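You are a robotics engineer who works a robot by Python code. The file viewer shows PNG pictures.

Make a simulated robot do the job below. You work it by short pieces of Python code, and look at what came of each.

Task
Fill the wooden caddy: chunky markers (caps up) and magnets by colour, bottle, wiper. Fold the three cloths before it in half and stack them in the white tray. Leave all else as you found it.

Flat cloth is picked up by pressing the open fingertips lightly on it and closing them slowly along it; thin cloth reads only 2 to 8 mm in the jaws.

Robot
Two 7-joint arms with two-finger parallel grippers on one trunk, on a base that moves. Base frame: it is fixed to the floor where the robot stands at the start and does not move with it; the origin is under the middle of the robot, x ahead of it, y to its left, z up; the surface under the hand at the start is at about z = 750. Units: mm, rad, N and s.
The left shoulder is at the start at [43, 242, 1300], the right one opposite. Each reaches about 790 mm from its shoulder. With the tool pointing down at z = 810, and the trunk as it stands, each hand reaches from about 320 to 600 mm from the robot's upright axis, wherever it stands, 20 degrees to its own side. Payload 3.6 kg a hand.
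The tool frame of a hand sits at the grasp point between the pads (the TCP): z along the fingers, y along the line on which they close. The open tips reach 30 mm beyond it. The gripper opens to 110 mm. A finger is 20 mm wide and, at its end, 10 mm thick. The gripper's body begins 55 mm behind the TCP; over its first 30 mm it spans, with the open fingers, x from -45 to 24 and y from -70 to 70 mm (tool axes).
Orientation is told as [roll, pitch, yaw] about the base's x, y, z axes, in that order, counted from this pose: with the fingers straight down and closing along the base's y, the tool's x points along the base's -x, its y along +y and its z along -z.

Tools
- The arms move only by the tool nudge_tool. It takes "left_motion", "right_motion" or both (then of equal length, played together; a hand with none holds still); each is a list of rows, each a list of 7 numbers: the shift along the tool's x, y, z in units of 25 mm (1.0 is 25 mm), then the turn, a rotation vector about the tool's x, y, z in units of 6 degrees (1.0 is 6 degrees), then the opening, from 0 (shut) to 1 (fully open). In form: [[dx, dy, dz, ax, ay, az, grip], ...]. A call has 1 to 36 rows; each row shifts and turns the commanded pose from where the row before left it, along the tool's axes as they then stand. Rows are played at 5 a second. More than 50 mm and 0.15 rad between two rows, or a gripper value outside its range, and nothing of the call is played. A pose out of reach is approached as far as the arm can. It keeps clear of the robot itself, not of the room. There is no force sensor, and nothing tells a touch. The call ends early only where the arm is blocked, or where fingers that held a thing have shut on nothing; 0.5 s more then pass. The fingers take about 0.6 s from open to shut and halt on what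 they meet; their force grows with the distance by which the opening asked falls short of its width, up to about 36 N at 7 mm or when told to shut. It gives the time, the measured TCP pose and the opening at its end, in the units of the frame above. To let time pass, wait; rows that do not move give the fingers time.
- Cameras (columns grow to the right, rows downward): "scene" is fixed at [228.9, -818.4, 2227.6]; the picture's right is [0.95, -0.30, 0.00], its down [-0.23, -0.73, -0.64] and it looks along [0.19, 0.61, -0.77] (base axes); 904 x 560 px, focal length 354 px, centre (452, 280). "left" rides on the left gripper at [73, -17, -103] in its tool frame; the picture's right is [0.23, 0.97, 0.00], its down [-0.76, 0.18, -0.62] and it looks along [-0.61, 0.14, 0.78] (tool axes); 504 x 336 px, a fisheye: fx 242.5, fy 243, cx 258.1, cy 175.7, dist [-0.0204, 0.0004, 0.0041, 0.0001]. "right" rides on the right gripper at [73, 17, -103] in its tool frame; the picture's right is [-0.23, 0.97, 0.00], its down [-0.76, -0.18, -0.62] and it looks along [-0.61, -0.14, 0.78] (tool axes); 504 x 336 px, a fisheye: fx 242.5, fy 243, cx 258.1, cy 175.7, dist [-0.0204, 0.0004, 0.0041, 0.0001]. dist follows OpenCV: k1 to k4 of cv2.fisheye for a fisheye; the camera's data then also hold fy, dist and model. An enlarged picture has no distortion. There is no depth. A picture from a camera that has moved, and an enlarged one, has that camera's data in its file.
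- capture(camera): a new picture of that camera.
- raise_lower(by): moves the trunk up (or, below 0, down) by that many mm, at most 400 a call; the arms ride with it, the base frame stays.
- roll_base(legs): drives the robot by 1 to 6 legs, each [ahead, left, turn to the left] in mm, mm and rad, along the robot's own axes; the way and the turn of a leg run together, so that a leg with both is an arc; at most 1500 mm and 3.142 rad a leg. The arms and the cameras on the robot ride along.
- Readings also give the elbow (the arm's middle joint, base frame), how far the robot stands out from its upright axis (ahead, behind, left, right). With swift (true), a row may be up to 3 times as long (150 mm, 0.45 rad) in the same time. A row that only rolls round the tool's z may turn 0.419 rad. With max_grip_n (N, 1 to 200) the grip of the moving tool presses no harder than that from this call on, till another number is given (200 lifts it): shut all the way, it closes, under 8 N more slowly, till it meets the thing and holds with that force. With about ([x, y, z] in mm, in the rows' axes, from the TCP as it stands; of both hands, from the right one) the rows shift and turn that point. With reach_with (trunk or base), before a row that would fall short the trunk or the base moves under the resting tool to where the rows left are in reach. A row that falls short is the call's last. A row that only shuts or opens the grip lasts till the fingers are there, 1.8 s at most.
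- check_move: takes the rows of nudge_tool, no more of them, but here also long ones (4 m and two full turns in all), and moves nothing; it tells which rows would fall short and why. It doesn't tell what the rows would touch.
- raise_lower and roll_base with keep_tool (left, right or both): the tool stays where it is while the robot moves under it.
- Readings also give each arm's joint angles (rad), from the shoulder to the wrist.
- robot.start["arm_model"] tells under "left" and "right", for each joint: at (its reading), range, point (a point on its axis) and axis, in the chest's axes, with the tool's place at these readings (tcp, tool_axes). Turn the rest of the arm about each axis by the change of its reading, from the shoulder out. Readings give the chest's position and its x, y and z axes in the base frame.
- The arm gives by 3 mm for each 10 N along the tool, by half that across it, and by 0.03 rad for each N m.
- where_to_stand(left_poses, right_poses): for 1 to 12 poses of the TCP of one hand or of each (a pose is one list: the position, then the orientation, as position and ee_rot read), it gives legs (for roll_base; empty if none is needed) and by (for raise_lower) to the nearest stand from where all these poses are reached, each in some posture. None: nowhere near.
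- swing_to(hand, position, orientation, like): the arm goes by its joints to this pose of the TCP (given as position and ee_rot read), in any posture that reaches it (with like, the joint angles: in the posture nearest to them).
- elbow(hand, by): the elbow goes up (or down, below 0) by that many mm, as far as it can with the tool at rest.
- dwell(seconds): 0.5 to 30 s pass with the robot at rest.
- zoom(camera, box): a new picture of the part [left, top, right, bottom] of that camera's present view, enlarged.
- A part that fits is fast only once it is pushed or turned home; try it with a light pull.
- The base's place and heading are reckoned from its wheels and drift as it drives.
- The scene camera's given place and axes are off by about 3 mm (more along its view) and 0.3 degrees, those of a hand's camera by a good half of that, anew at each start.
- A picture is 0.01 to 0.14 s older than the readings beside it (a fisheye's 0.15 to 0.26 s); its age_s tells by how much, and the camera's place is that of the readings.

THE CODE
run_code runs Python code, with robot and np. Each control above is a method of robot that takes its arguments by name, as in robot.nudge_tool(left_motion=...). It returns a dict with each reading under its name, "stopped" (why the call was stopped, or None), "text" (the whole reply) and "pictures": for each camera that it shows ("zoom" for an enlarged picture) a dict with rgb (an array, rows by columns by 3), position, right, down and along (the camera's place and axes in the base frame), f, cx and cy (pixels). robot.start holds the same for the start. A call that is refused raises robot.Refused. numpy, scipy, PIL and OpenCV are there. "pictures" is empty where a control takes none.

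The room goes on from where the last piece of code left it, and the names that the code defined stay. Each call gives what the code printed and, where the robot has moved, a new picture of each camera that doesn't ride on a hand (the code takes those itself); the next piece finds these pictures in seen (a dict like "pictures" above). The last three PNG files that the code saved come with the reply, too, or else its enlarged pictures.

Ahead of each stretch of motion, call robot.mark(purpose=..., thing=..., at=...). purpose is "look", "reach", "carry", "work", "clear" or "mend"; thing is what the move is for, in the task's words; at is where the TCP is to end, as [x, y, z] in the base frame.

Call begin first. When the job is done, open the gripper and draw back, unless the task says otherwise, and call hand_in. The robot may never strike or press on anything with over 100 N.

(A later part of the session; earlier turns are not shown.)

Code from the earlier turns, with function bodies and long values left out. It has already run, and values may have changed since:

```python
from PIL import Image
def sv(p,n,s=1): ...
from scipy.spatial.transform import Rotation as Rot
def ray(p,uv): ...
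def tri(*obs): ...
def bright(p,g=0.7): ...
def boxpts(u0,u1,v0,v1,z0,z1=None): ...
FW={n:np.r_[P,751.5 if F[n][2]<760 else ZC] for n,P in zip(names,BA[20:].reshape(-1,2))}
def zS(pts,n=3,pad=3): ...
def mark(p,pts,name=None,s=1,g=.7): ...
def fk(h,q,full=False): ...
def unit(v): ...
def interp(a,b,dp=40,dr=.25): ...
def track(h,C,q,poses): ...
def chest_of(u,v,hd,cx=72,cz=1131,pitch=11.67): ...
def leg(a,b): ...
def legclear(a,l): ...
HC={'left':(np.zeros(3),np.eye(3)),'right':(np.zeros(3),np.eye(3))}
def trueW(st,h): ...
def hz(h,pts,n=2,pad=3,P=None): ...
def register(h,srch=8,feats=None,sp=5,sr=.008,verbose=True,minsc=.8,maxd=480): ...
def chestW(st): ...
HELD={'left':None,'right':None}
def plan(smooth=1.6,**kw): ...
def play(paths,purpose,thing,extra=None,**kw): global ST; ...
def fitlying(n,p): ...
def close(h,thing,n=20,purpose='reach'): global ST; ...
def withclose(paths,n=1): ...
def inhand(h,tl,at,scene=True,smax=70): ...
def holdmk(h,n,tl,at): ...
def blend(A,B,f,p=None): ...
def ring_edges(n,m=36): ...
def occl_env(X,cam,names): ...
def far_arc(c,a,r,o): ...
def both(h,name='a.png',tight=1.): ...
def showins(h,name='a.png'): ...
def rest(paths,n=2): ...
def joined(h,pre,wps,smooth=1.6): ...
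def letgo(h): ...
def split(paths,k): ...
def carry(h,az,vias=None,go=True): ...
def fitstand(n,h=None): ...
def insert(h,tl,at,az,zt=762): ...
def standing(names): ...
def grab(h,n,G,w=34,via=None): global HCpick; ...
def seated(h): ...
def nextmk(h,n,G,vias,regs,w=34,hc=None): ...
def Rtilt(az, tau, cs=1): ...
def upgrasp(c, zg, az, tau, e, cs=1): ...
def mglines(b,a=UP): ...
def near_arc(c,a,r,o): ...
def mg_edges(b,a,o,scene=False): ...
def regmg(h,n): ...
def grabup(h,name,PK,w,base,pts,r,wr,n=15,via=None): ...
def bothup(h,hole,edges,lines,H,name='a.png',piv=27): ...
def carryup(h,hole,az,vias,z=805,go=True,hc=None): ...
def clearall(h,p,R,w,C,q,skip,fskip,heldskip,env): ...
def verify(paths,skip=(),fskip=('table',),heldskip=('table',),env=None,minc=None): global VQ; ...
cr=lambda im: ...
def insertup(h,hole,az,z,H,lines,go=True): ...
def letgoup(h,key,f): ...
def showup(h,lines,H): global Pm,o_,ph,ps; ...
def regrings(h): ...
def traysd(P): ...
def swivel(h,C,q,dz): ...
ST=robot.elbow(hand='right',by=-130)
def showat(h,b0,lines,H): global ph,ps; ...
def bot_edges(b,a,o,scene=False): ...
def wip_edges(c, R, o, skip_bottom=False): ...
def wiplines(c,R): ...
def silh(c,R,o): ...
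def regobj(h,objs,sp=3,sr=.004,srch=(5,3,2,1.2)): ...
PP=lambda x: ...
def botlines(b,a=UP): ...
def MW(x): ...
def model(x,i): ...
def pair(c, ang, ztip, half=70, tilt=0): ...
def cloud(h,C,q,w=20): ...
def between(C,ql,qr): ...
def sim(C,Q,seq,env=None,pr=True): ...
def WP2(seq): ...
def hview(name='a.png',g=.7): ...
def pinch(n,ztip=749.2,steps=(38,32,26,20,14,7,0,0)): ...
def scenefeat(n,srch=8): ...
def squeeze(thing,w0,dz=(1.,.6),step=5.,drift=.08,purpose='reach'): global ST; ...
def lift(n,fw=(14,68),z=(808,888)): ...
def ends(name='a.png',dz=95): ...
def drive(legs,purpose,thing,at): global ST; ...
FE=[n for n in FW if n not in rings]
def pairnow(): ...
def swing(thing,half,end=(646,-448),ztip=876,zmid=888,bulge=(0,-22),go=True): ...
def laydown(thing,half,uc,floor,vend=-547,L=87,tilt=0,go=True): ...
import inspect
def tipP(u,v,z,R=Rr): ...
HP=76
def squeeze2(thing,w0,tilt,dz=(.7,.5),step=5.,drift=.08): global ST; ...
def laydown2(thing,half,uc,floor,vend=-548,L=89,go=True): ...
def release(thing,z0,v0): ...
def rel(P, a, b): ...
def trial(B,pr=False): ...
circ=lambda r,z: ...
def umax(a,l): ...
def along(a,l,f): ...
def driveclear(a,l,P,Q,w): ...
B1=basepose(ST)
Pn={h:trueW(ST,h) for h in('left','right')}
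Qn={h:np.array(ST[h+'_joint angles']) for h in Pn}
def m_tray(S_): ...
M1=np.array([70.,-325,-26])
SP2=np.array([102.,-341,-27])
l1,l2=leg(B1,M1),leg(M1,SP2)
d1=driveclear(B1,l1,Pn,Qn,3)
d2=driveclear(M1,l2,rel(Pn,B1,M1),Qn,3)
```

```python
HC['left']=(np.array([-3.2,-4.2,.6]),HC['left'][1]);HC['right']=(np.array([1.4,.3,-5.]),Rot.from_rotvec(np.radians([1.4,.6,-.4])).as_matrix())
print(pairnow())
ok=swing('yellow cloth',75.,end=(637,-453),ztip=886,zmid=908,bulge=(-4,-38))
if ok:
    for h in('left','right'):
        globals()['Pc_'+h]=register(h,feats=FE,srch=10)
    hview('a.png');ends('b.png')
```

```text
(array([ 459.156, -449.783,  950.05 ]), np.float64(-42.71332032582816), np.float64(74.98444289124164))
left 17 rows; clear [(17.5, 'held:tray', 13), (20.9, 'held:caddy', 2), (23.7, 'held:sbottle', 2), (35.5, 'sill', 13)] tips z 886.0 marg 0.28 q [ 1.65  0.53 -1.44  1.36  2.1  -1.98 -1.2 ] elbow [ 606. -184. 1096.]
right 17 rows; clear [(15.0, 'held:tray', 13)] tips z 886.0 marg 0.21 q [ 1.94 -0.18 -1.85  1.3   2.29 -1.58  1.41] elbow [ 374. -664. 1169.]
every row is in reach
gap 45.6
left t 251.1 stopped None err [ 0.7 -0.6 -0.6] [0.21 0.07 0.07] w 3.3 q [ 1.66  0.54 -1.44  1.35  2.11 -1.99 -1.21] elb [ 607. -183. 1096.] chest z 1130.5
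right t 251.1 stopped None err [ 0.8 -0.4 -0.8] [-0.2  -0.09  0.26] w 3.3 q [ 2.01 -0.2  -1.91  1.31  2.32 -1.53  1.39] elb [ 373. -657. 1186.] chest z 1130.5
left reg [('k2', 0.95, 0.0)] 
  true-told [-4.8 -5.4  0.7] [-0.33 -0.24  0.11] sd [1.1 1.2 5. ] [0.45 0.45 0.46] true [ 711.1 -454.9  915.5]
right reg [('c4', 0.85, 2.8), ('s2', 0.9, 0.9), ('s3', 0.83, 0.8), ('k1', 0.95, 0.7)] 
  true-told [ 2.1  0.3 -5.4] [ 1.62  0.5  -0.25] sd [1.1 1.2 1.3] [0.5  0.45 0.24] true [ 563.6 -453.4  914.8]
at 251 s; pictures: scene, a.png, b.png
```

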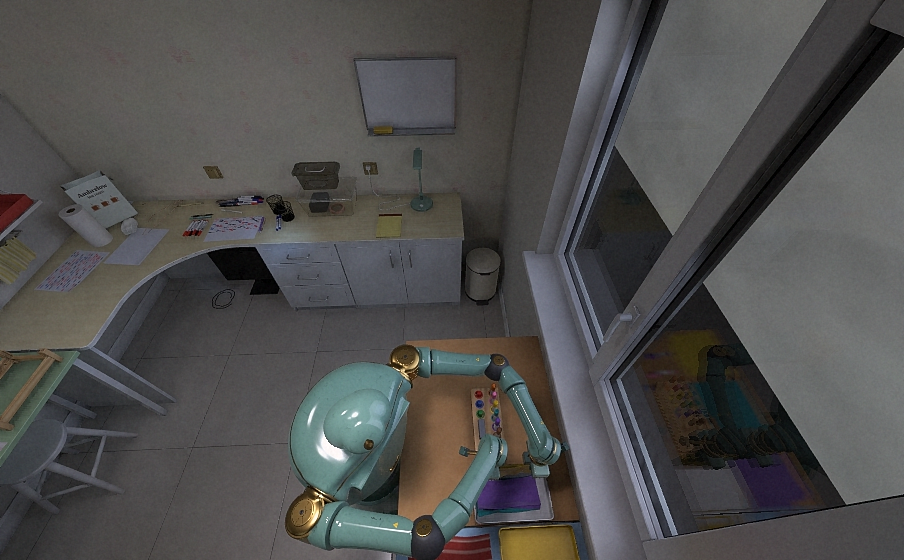

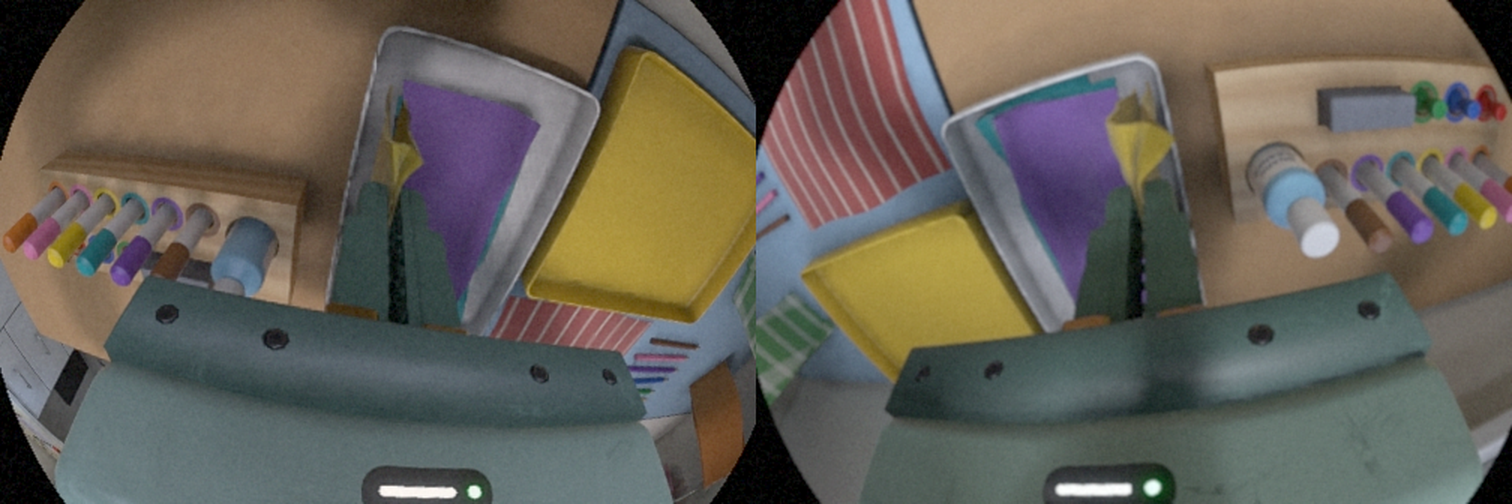

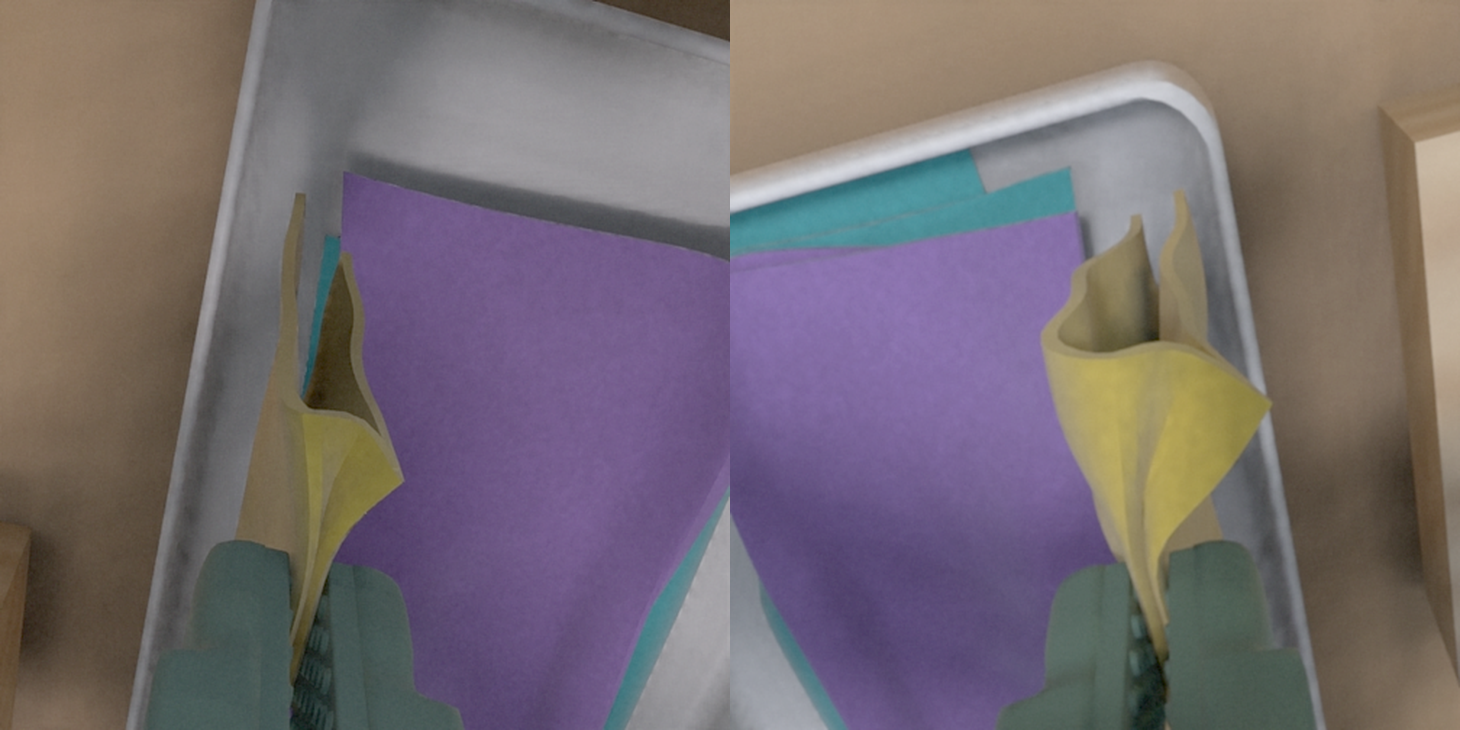

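```python
HC['left']=(np.array([-4.1,-5.1,.7]),HC['left'][1]);HC['right']=(np.array([1.9,.2,-5.3]),HC['right'][1])
if laydown2('yellow cloth',75.,637,760.,vend=-549,L=89):
    hview('a.png')
    ims=[]
    for h,(u0,u1) in(('left',(725,760)),('right',(520,560))):
        q=hz(h,boxpts(u0,u1,-570,-450,760),5);ims.append(mark(q,[],None,1.5,.65))
    Image.fromarray(np.hstack(ims)).save('b.png')
    sv(bright(zS(boxpts(500,800,-610,-420,749,800),3),.7),'c.png')
```

```text
left 16 rows; clear [(19.0, 'sill', 2), (38.0, 'tray', 13)] tips z 771.0 marg 0.52 q [ 1.48  0.12 -1.43  0.77  1.82 -1.72 -1.49] elbow [ 565. -304. 1039.]
right 16 rows; clear [(34.0, 'tray', 11)] tips z 771.0 marg 0.21 q [ 1.72  0.01 -1.96  1.31  2.02 -1.4   1.22] elbow [ 358. -724. 1098.]
every row is in reach
gap 45.9
left t 254.4 stopped None err [-0.5 -0.3 -0.1] [-0.3   0.02 -0.33] w 3.3 q [ 1.47  0.13 -1.41  0.77  1.81 -1.73 -1.5 ] elb [ 566. -300. 1038.] chest z 1130.5
right t 254.4 stopped None err [-0.   0.1  0.1] [ 0.2  -0.09 -0.36] w 3.3 q [ 1.78 -0.   -2.02  1.34  2.04 -1.35  1.23] elb [ 360. -720. 1115.] chest z 1130.5
at 254 s; pictures: scene, a.png, b.png, c.png
```

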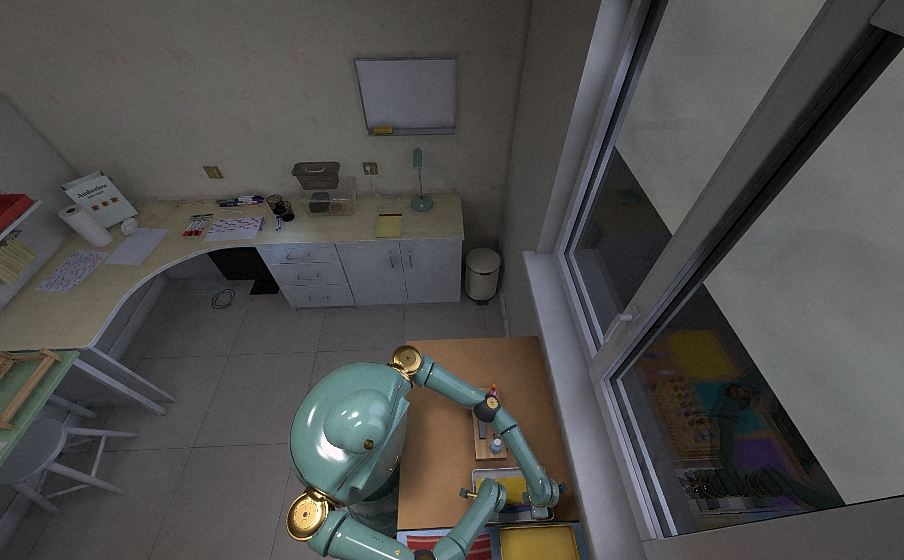

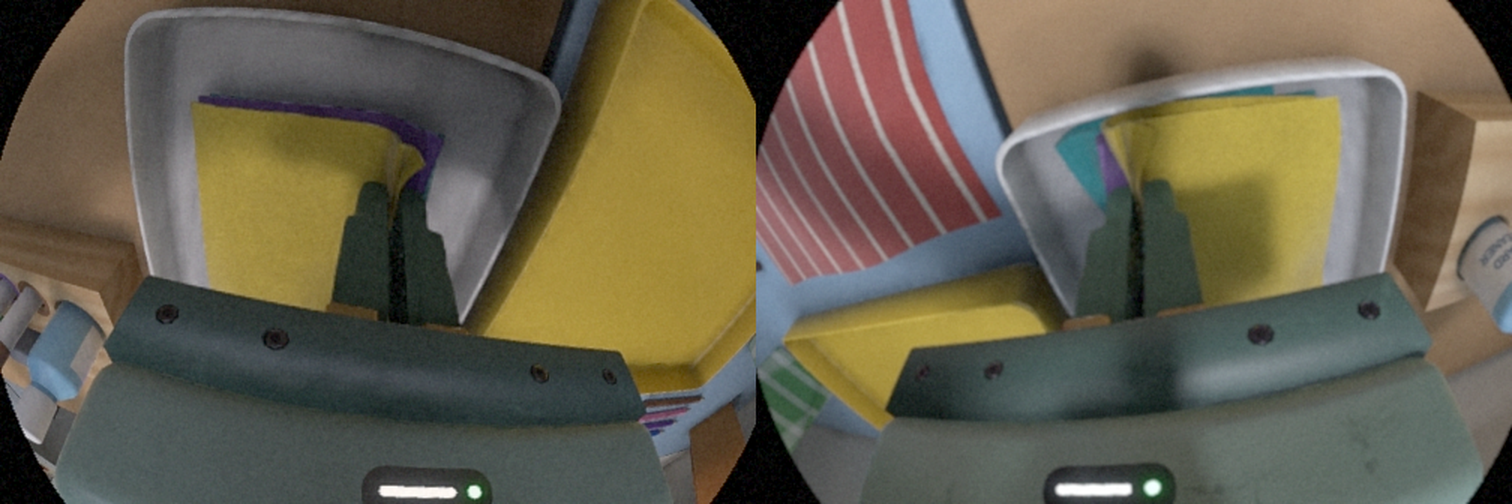

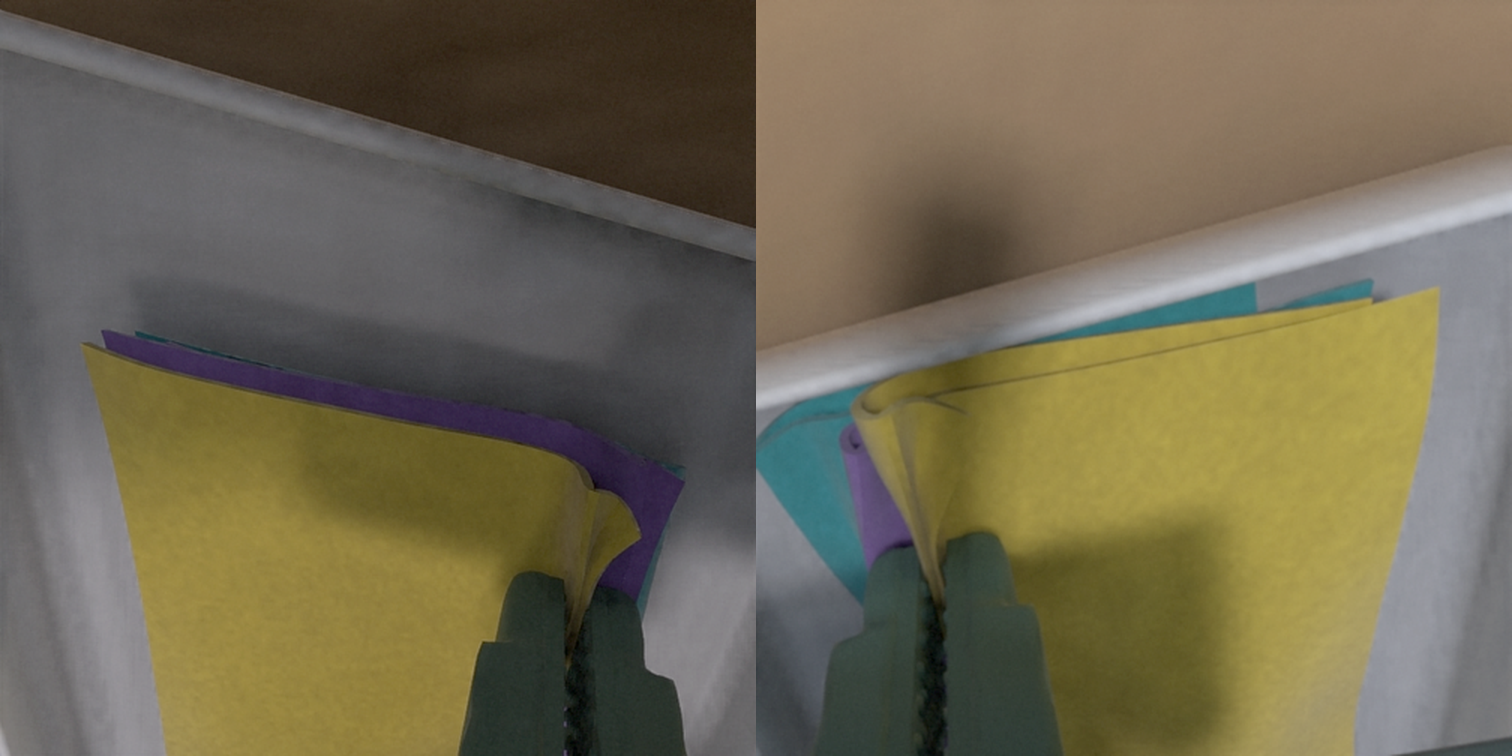

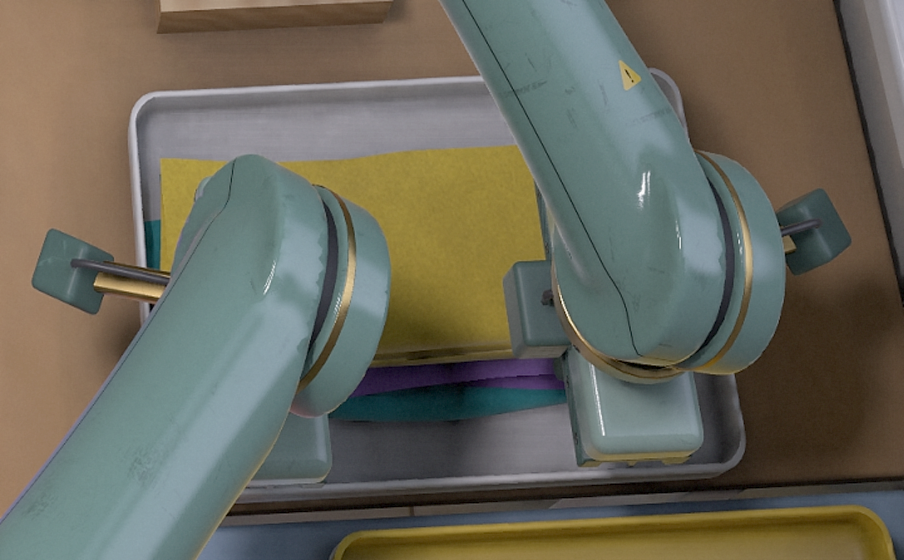

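```python
if release('yellow cloth',771.,-549):
    hview('a.png')
    ql=hz('left',boxpts(520,780,-590,-445,760),3);qr=hz('right',boxpts(520,780,-590,-445,760),3)
    Image.fromarray(np.hstack([mark(q,[],None,1.5,.65) for q in(ql,qr)])).save('b.png')
    sv(bright(zS(boxpts(500,800,-610,-420,749,800),3),.7),'c.png')
```

```text
left 12 rows; clear [(10.4, 'tray', 4), (20.9, 'sill', 4)] tips z 770.8 marg 0.44 q [ 1.6   0.29 -1.4   1.15  2.02 -1.97 -1.18] elbow [ 593. -257. 1079.]
right 12 rows; clear [(10.4, 'tray', 4)] tips z 771.0 marg 0.4 q [ 1.97  0.02 -1.94  1.49  2.22 -1.45  1.33] elbow [ 354. -726. 1176.]
every row is in reach
left t 262.0 stopped None err [0.5 0.3 0.3] [ 0.1  -0.16  0.07] w 45.3 q [ 1.61  0.3  -1.42  1.14  2.03 -1.96 -1.2 ] elb [ 593. -253. 1083.] chest z 1131.1
right t 262.0 stopped None err [-0.2  0.1  0.1] [0.2  0.42 0.15] w 45.3 q [ 1.99  0.02 -1.96  1.51  2.23 -1.45  1.33] elb [ 352. -724. 1185.] chest z 1131.1
at 262 s; pictures: scene, a.png, b.png, c.png
```

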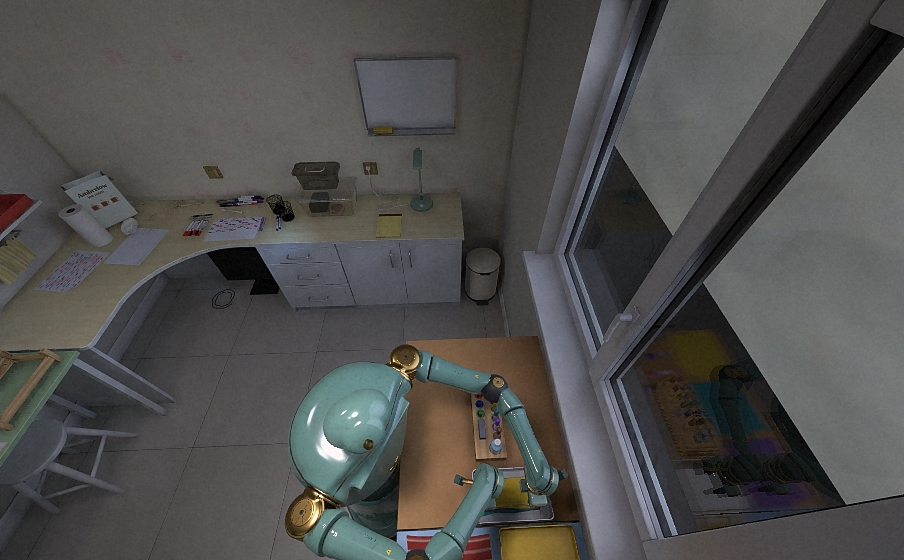

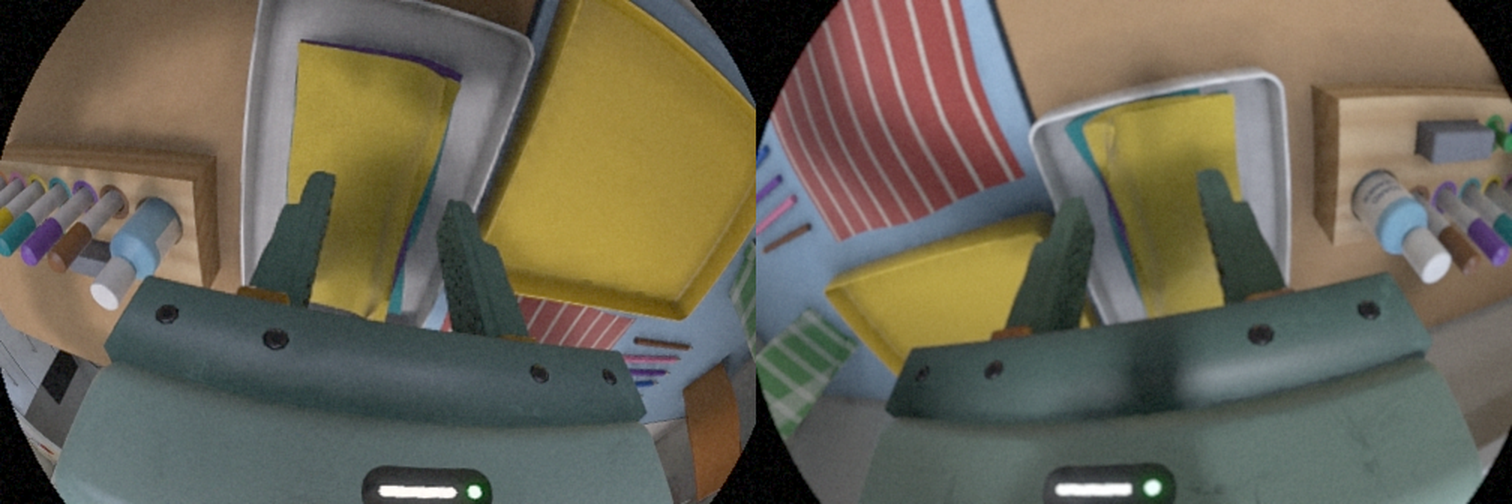

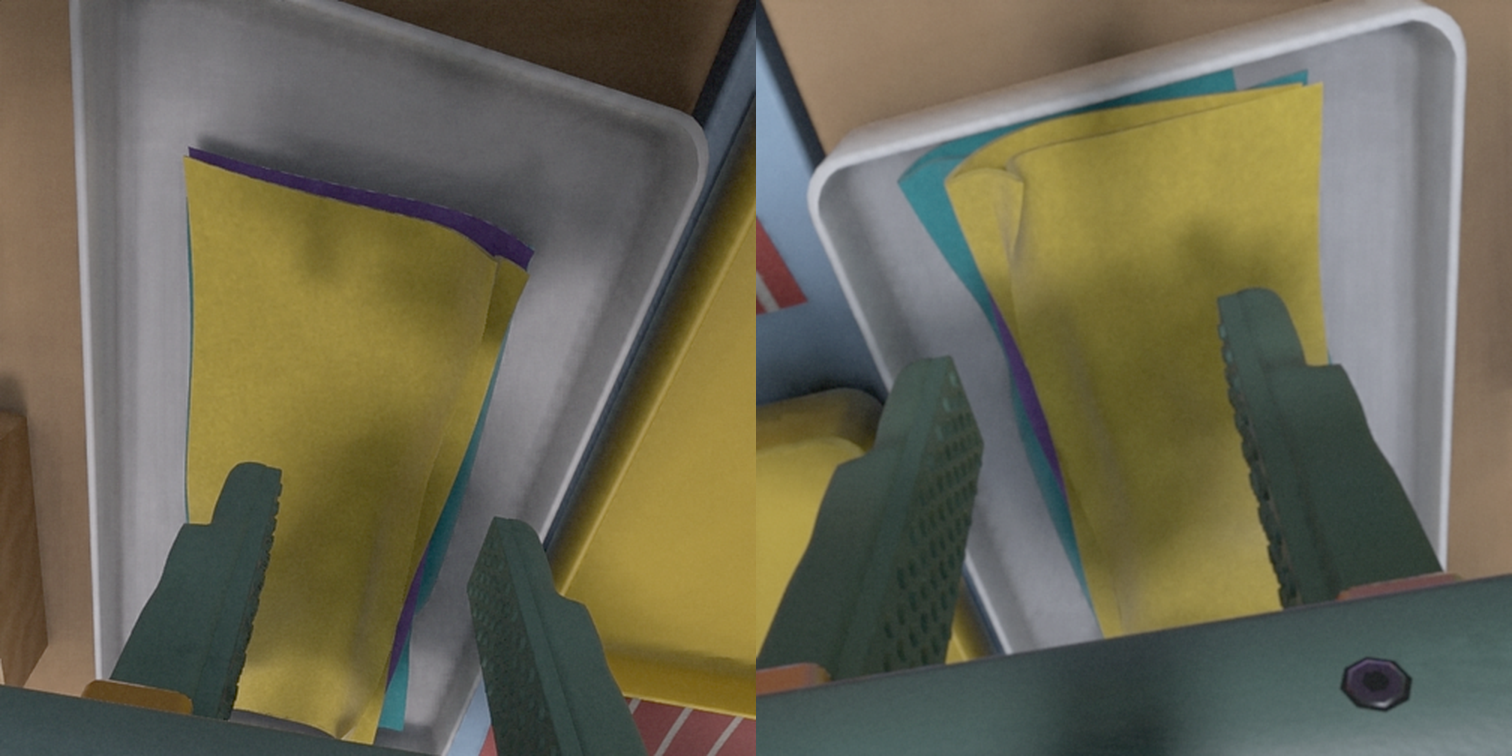

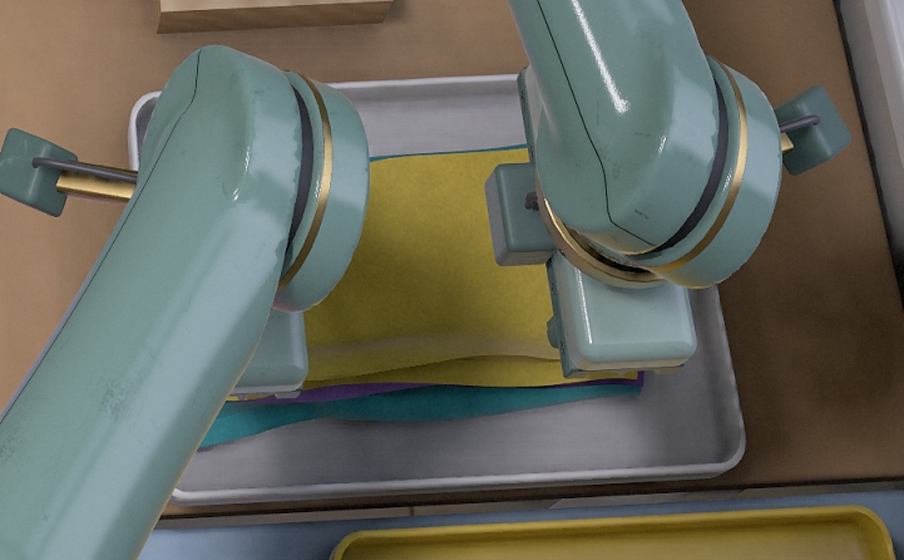

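```python
qa=hz('left',boxpts(520,575,-585,-520,755,790),5);qb=hz('right',boxpts(520,575,-585,-520,755,790),5)
Image.fromarray(np.hstack([mark(q,[],None,1.5,.75) for q in(qa,qb)])).save('a.png')
print(qa['rgb'].shape,qb['rgb'].shape,qa['position'],qb['position'])
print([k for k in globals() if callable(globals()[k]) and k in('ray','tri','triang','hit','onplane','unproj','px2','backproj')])
```

```text
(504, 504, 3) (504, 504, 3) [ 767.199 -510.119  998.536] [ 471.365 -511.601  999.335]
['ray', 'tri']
at 262 s; pictures: a.png
```

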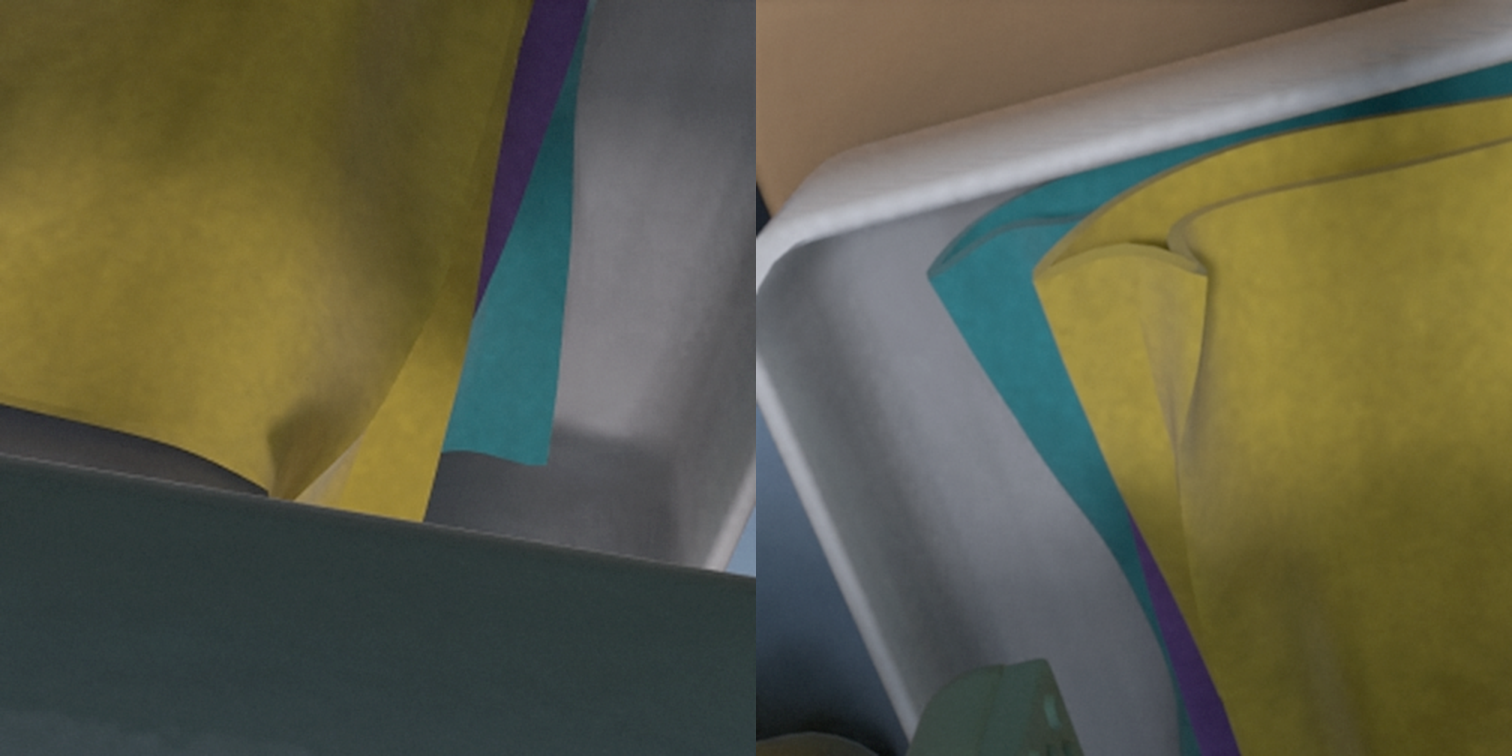

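```python
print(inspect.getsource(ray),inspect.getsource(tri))
def T2_(a,b):
    A=np.zeros((3,3));y=np.zeros(3);L=[]
    for q,uv in((qa,a),(qb,b)):
        uv=np.array(uv,float)/1.5
        d=unit(np.array(q['along'])+np.array(q['right'])*(uv[0]-q['cx'])/q['f']+np.array(q['down'])*(uv[1]-q['cy'])/q['f']);M=np.eye(3)-np.outer(d,d);A+=M;y+=M@q['position'];L.append((M,q['position']))
    X=np.linalg.solve(A,y);return X.round(1),[round(float(np.linalg.norm(M@(X-o))),1) for M,o in L]
print('teal corner',T2_((546,465),(928-756,275)))
print('pleat tip',T2_((272,512),(1207-756,275)),T2_((272,530),(1207-756,275)))
print('yellow crease end',T2_((422,530),(1033-756,278)))
```

```text
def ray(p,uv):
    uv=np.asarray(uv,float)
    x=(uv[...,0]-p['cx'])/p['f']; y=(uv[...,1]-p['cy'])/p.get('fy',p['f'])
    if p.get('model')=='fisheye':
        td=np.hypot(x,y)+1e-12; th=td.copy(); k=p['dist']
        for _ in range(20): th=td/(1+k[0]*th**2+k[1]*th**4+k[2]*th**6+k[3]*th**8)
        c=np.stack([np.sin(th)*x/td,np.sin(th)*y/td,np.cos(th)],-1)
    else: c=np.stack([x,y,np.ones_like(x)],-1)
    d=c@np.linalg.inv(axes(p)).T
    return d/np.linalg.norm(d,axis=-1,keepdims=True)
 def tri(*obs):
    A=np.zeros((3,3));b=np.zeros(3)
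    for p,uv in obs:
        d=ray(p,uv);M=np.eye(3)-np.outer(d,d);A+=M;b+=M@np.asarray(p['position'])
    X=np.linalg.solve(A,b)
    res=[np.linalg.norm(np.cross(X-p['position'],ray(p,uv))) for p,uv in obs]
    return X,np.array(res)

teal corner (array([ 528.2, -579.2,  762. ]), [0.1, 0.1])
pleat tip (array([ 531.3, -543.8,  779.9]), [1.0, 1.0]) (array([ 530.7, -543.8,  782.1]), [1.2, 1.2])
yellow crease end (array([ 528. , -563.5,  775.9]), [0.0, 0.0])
at 262 s; pictures: none, as the robot has not moved
```

```python
seq=[(pair([550,-512],-70,905,77),75,.8),(pair([432,-482],-36,930,84),110,.8)]
paths=rest(plan(smooth=2.2,**WP2(seq)))
ok=verify(paths);g=min(between(chestW(ST),a,b) for a,b in zip(VQ['left'],VQ['right']));print(ok,g)
if ok and g>15:
    play(paths,'clear','yellow cloth')
    sv(bright(zS(boxpts(500,800,-610,-420,749,800),3),.7),'a.png')
    sv(bright(zS(boxpts(246,880,-640,150,749,880),3),.75),'b.png')
    hview('c.png')
```

```text
left 13 rows; clear [] tips z 868.2 marg 0.24 q [ 1.97  0.63 -1.69  2.27  2.24 -1.77  0.46] elbow [ 604. -153. 1176.]
right 13 rows; clear [] tips z 867.9 marg 0.28 q [ 2.09  0.38 -1.78  2.23  2.22 -1.58  0.83] elbow [ 283. -814. 1216.]
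every row is in reach
True 48.1
left t 264.7 stopped None err [-0.4 -0.9  1. ] [ 0.02 -0.01  0.29] w 108.3 q [ 1.98  0.65 -1.7   2.27  2.25 -1.77  0.44] elb [ 602. -148. 1178.] chest z 1131.1
right t 264.7 stopped None err [-0.2 -0.  -0.4] [-0.29 -0.37 -0.08] w 108.3 q [ 2.13  0.37 -1.79  2.25  2.22 -1.58  0.86] elb [ 283. -808. 1225.] chest z 1131.1
at 265 s; pictures: scene, a.png, b.png, c.png
```

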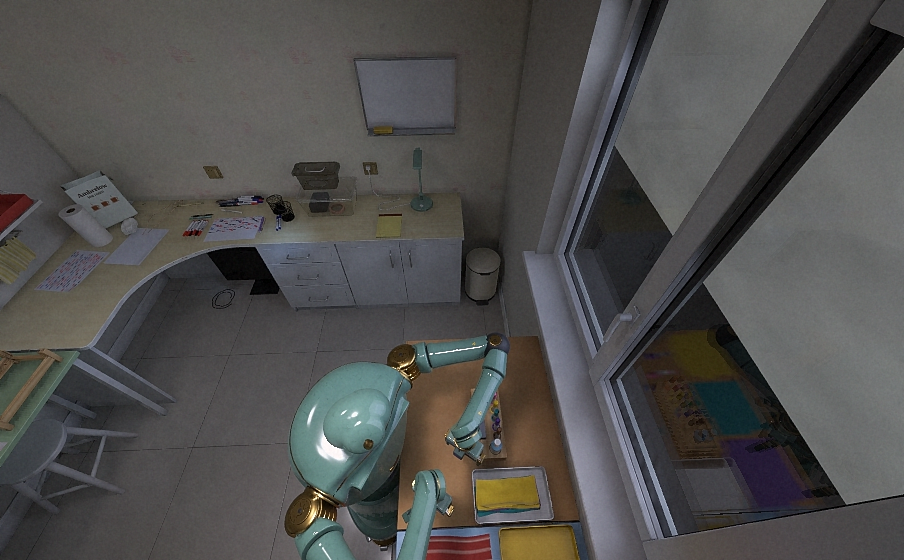

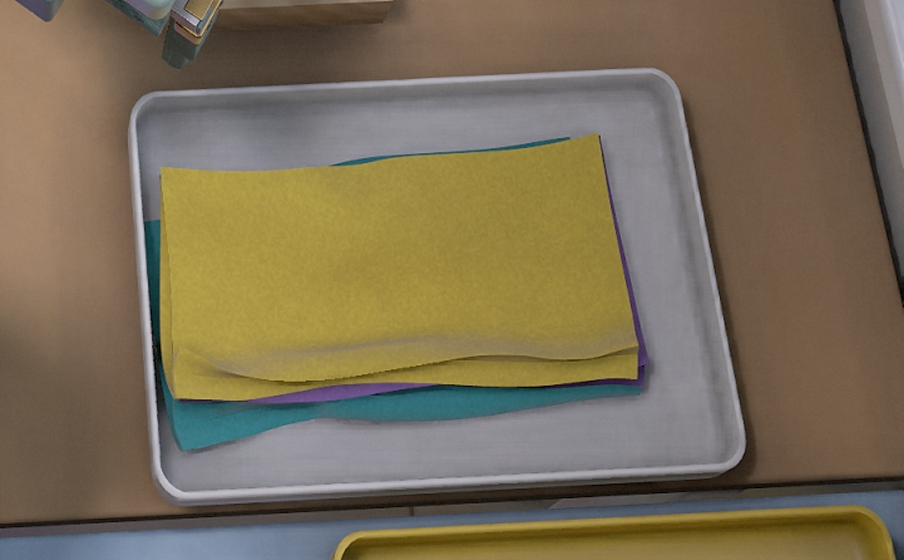

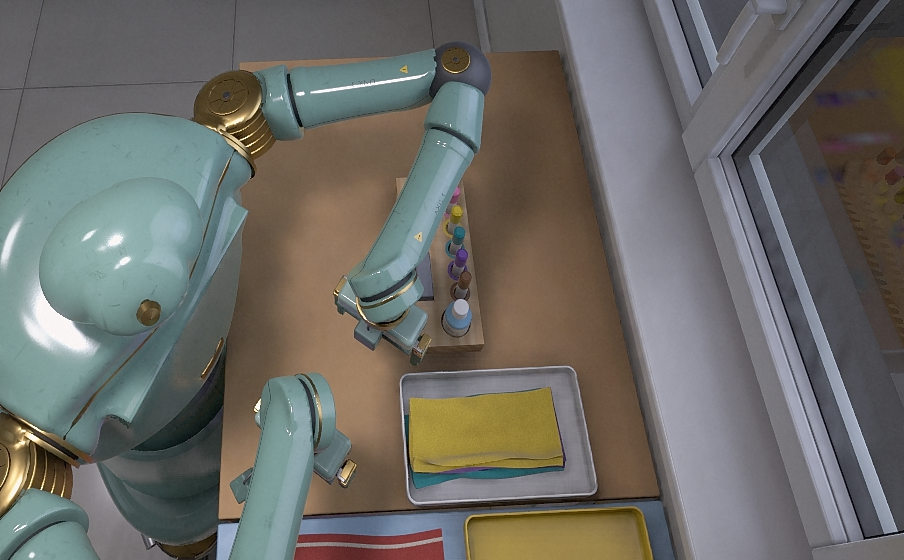

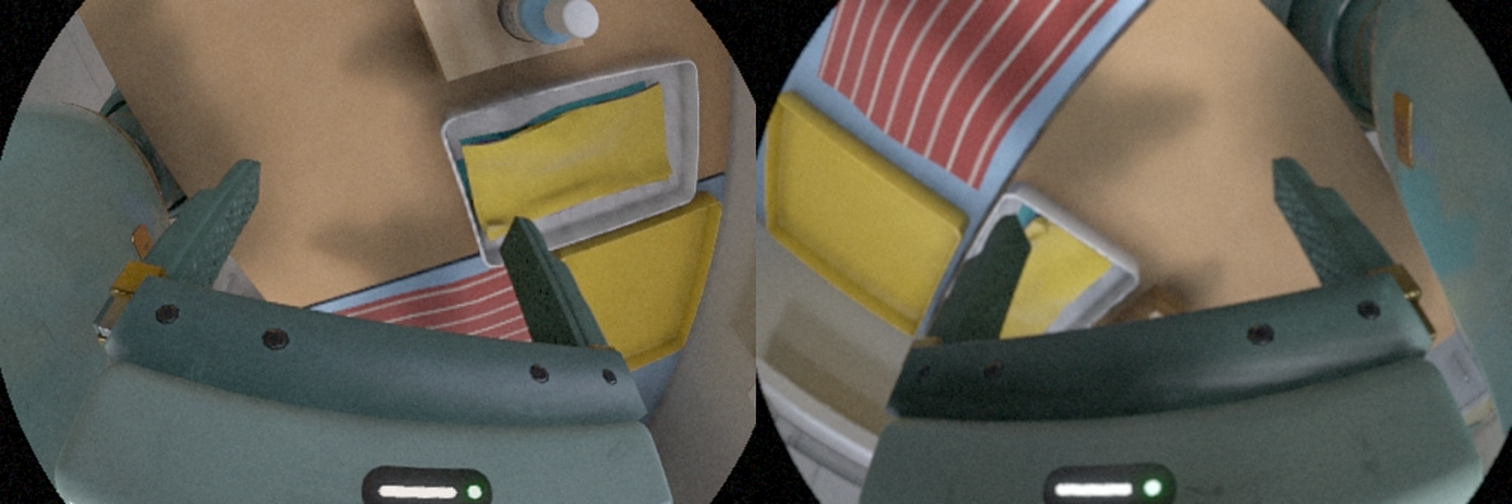

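```python
q1=hz('left',boxpts(515,640,-500,-445,752,765),5);q2=hz('left',boxpts(630,760,-500,-445,752,765),5)
Image.fromarray(np.hstack([mark(q,[],None,1.5,.55) for q in(q1,q2)])).save('a.png')
sv(bright(zS(boxpts(525,655,-410,-125,749,880),3),.7),'b.png')
for n in('k1','k2','k3','k4','c2','c3','c4'):
    try:
        Y,sc=scenefeat(n);print(n,(Y-FW[n]).round(1),round(float(sc),2))
    except Exception as e: print(n,e)
```

```text
k1 [-0.2 -0.2  0. ] 0.98
k2 [-0.3 -0.2  0. ] 1.0
k3 [ 0.  -0.4  0. ] 0.99
k4 [-0.1 -0.3  0. ] 0.99
c2 [-0.1  0.   0. ] 0.98
c3 [0.2 0.1 0. ] 0.95
c4 [-2.5 -2.   0. ] 0.48
at 265 s; pictures: a.png, b.png
```

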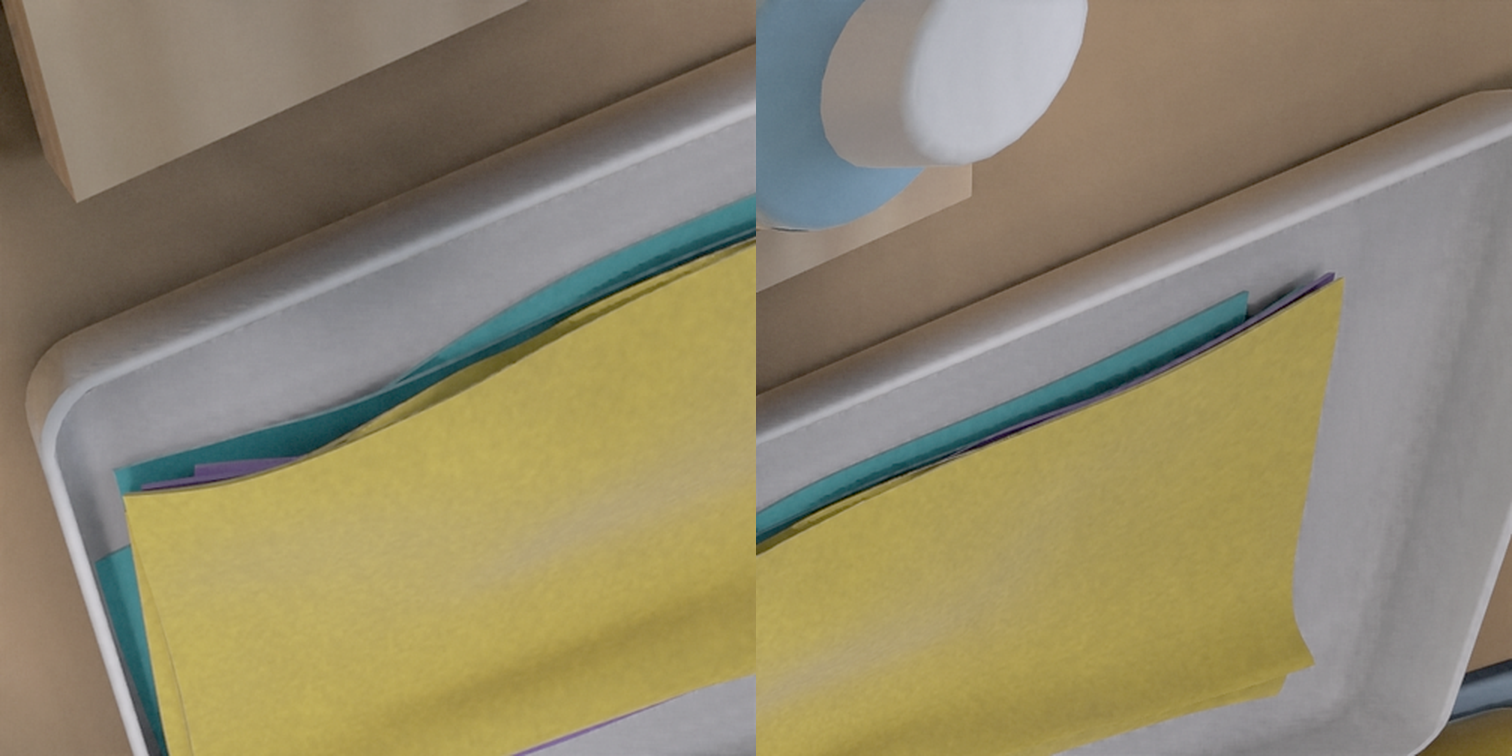

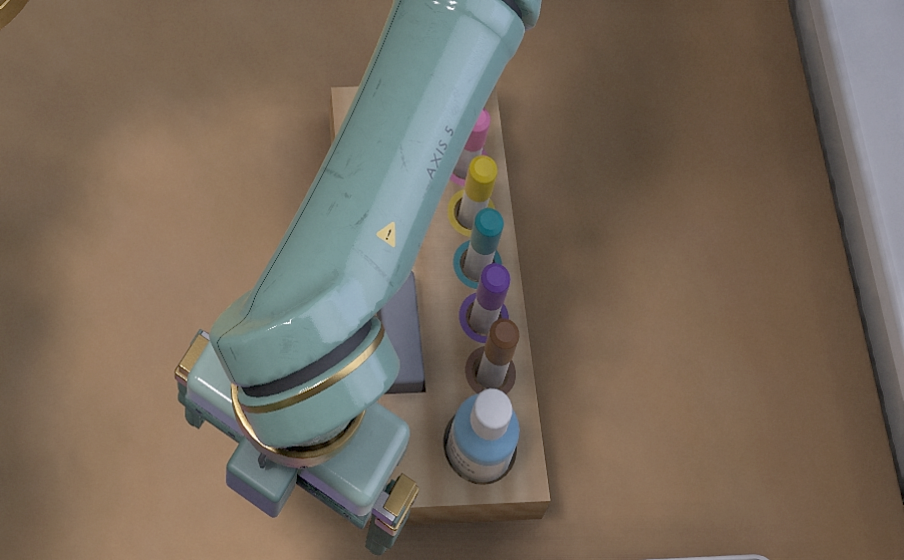

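Request:
hand_in()

```text
Handed in.
```

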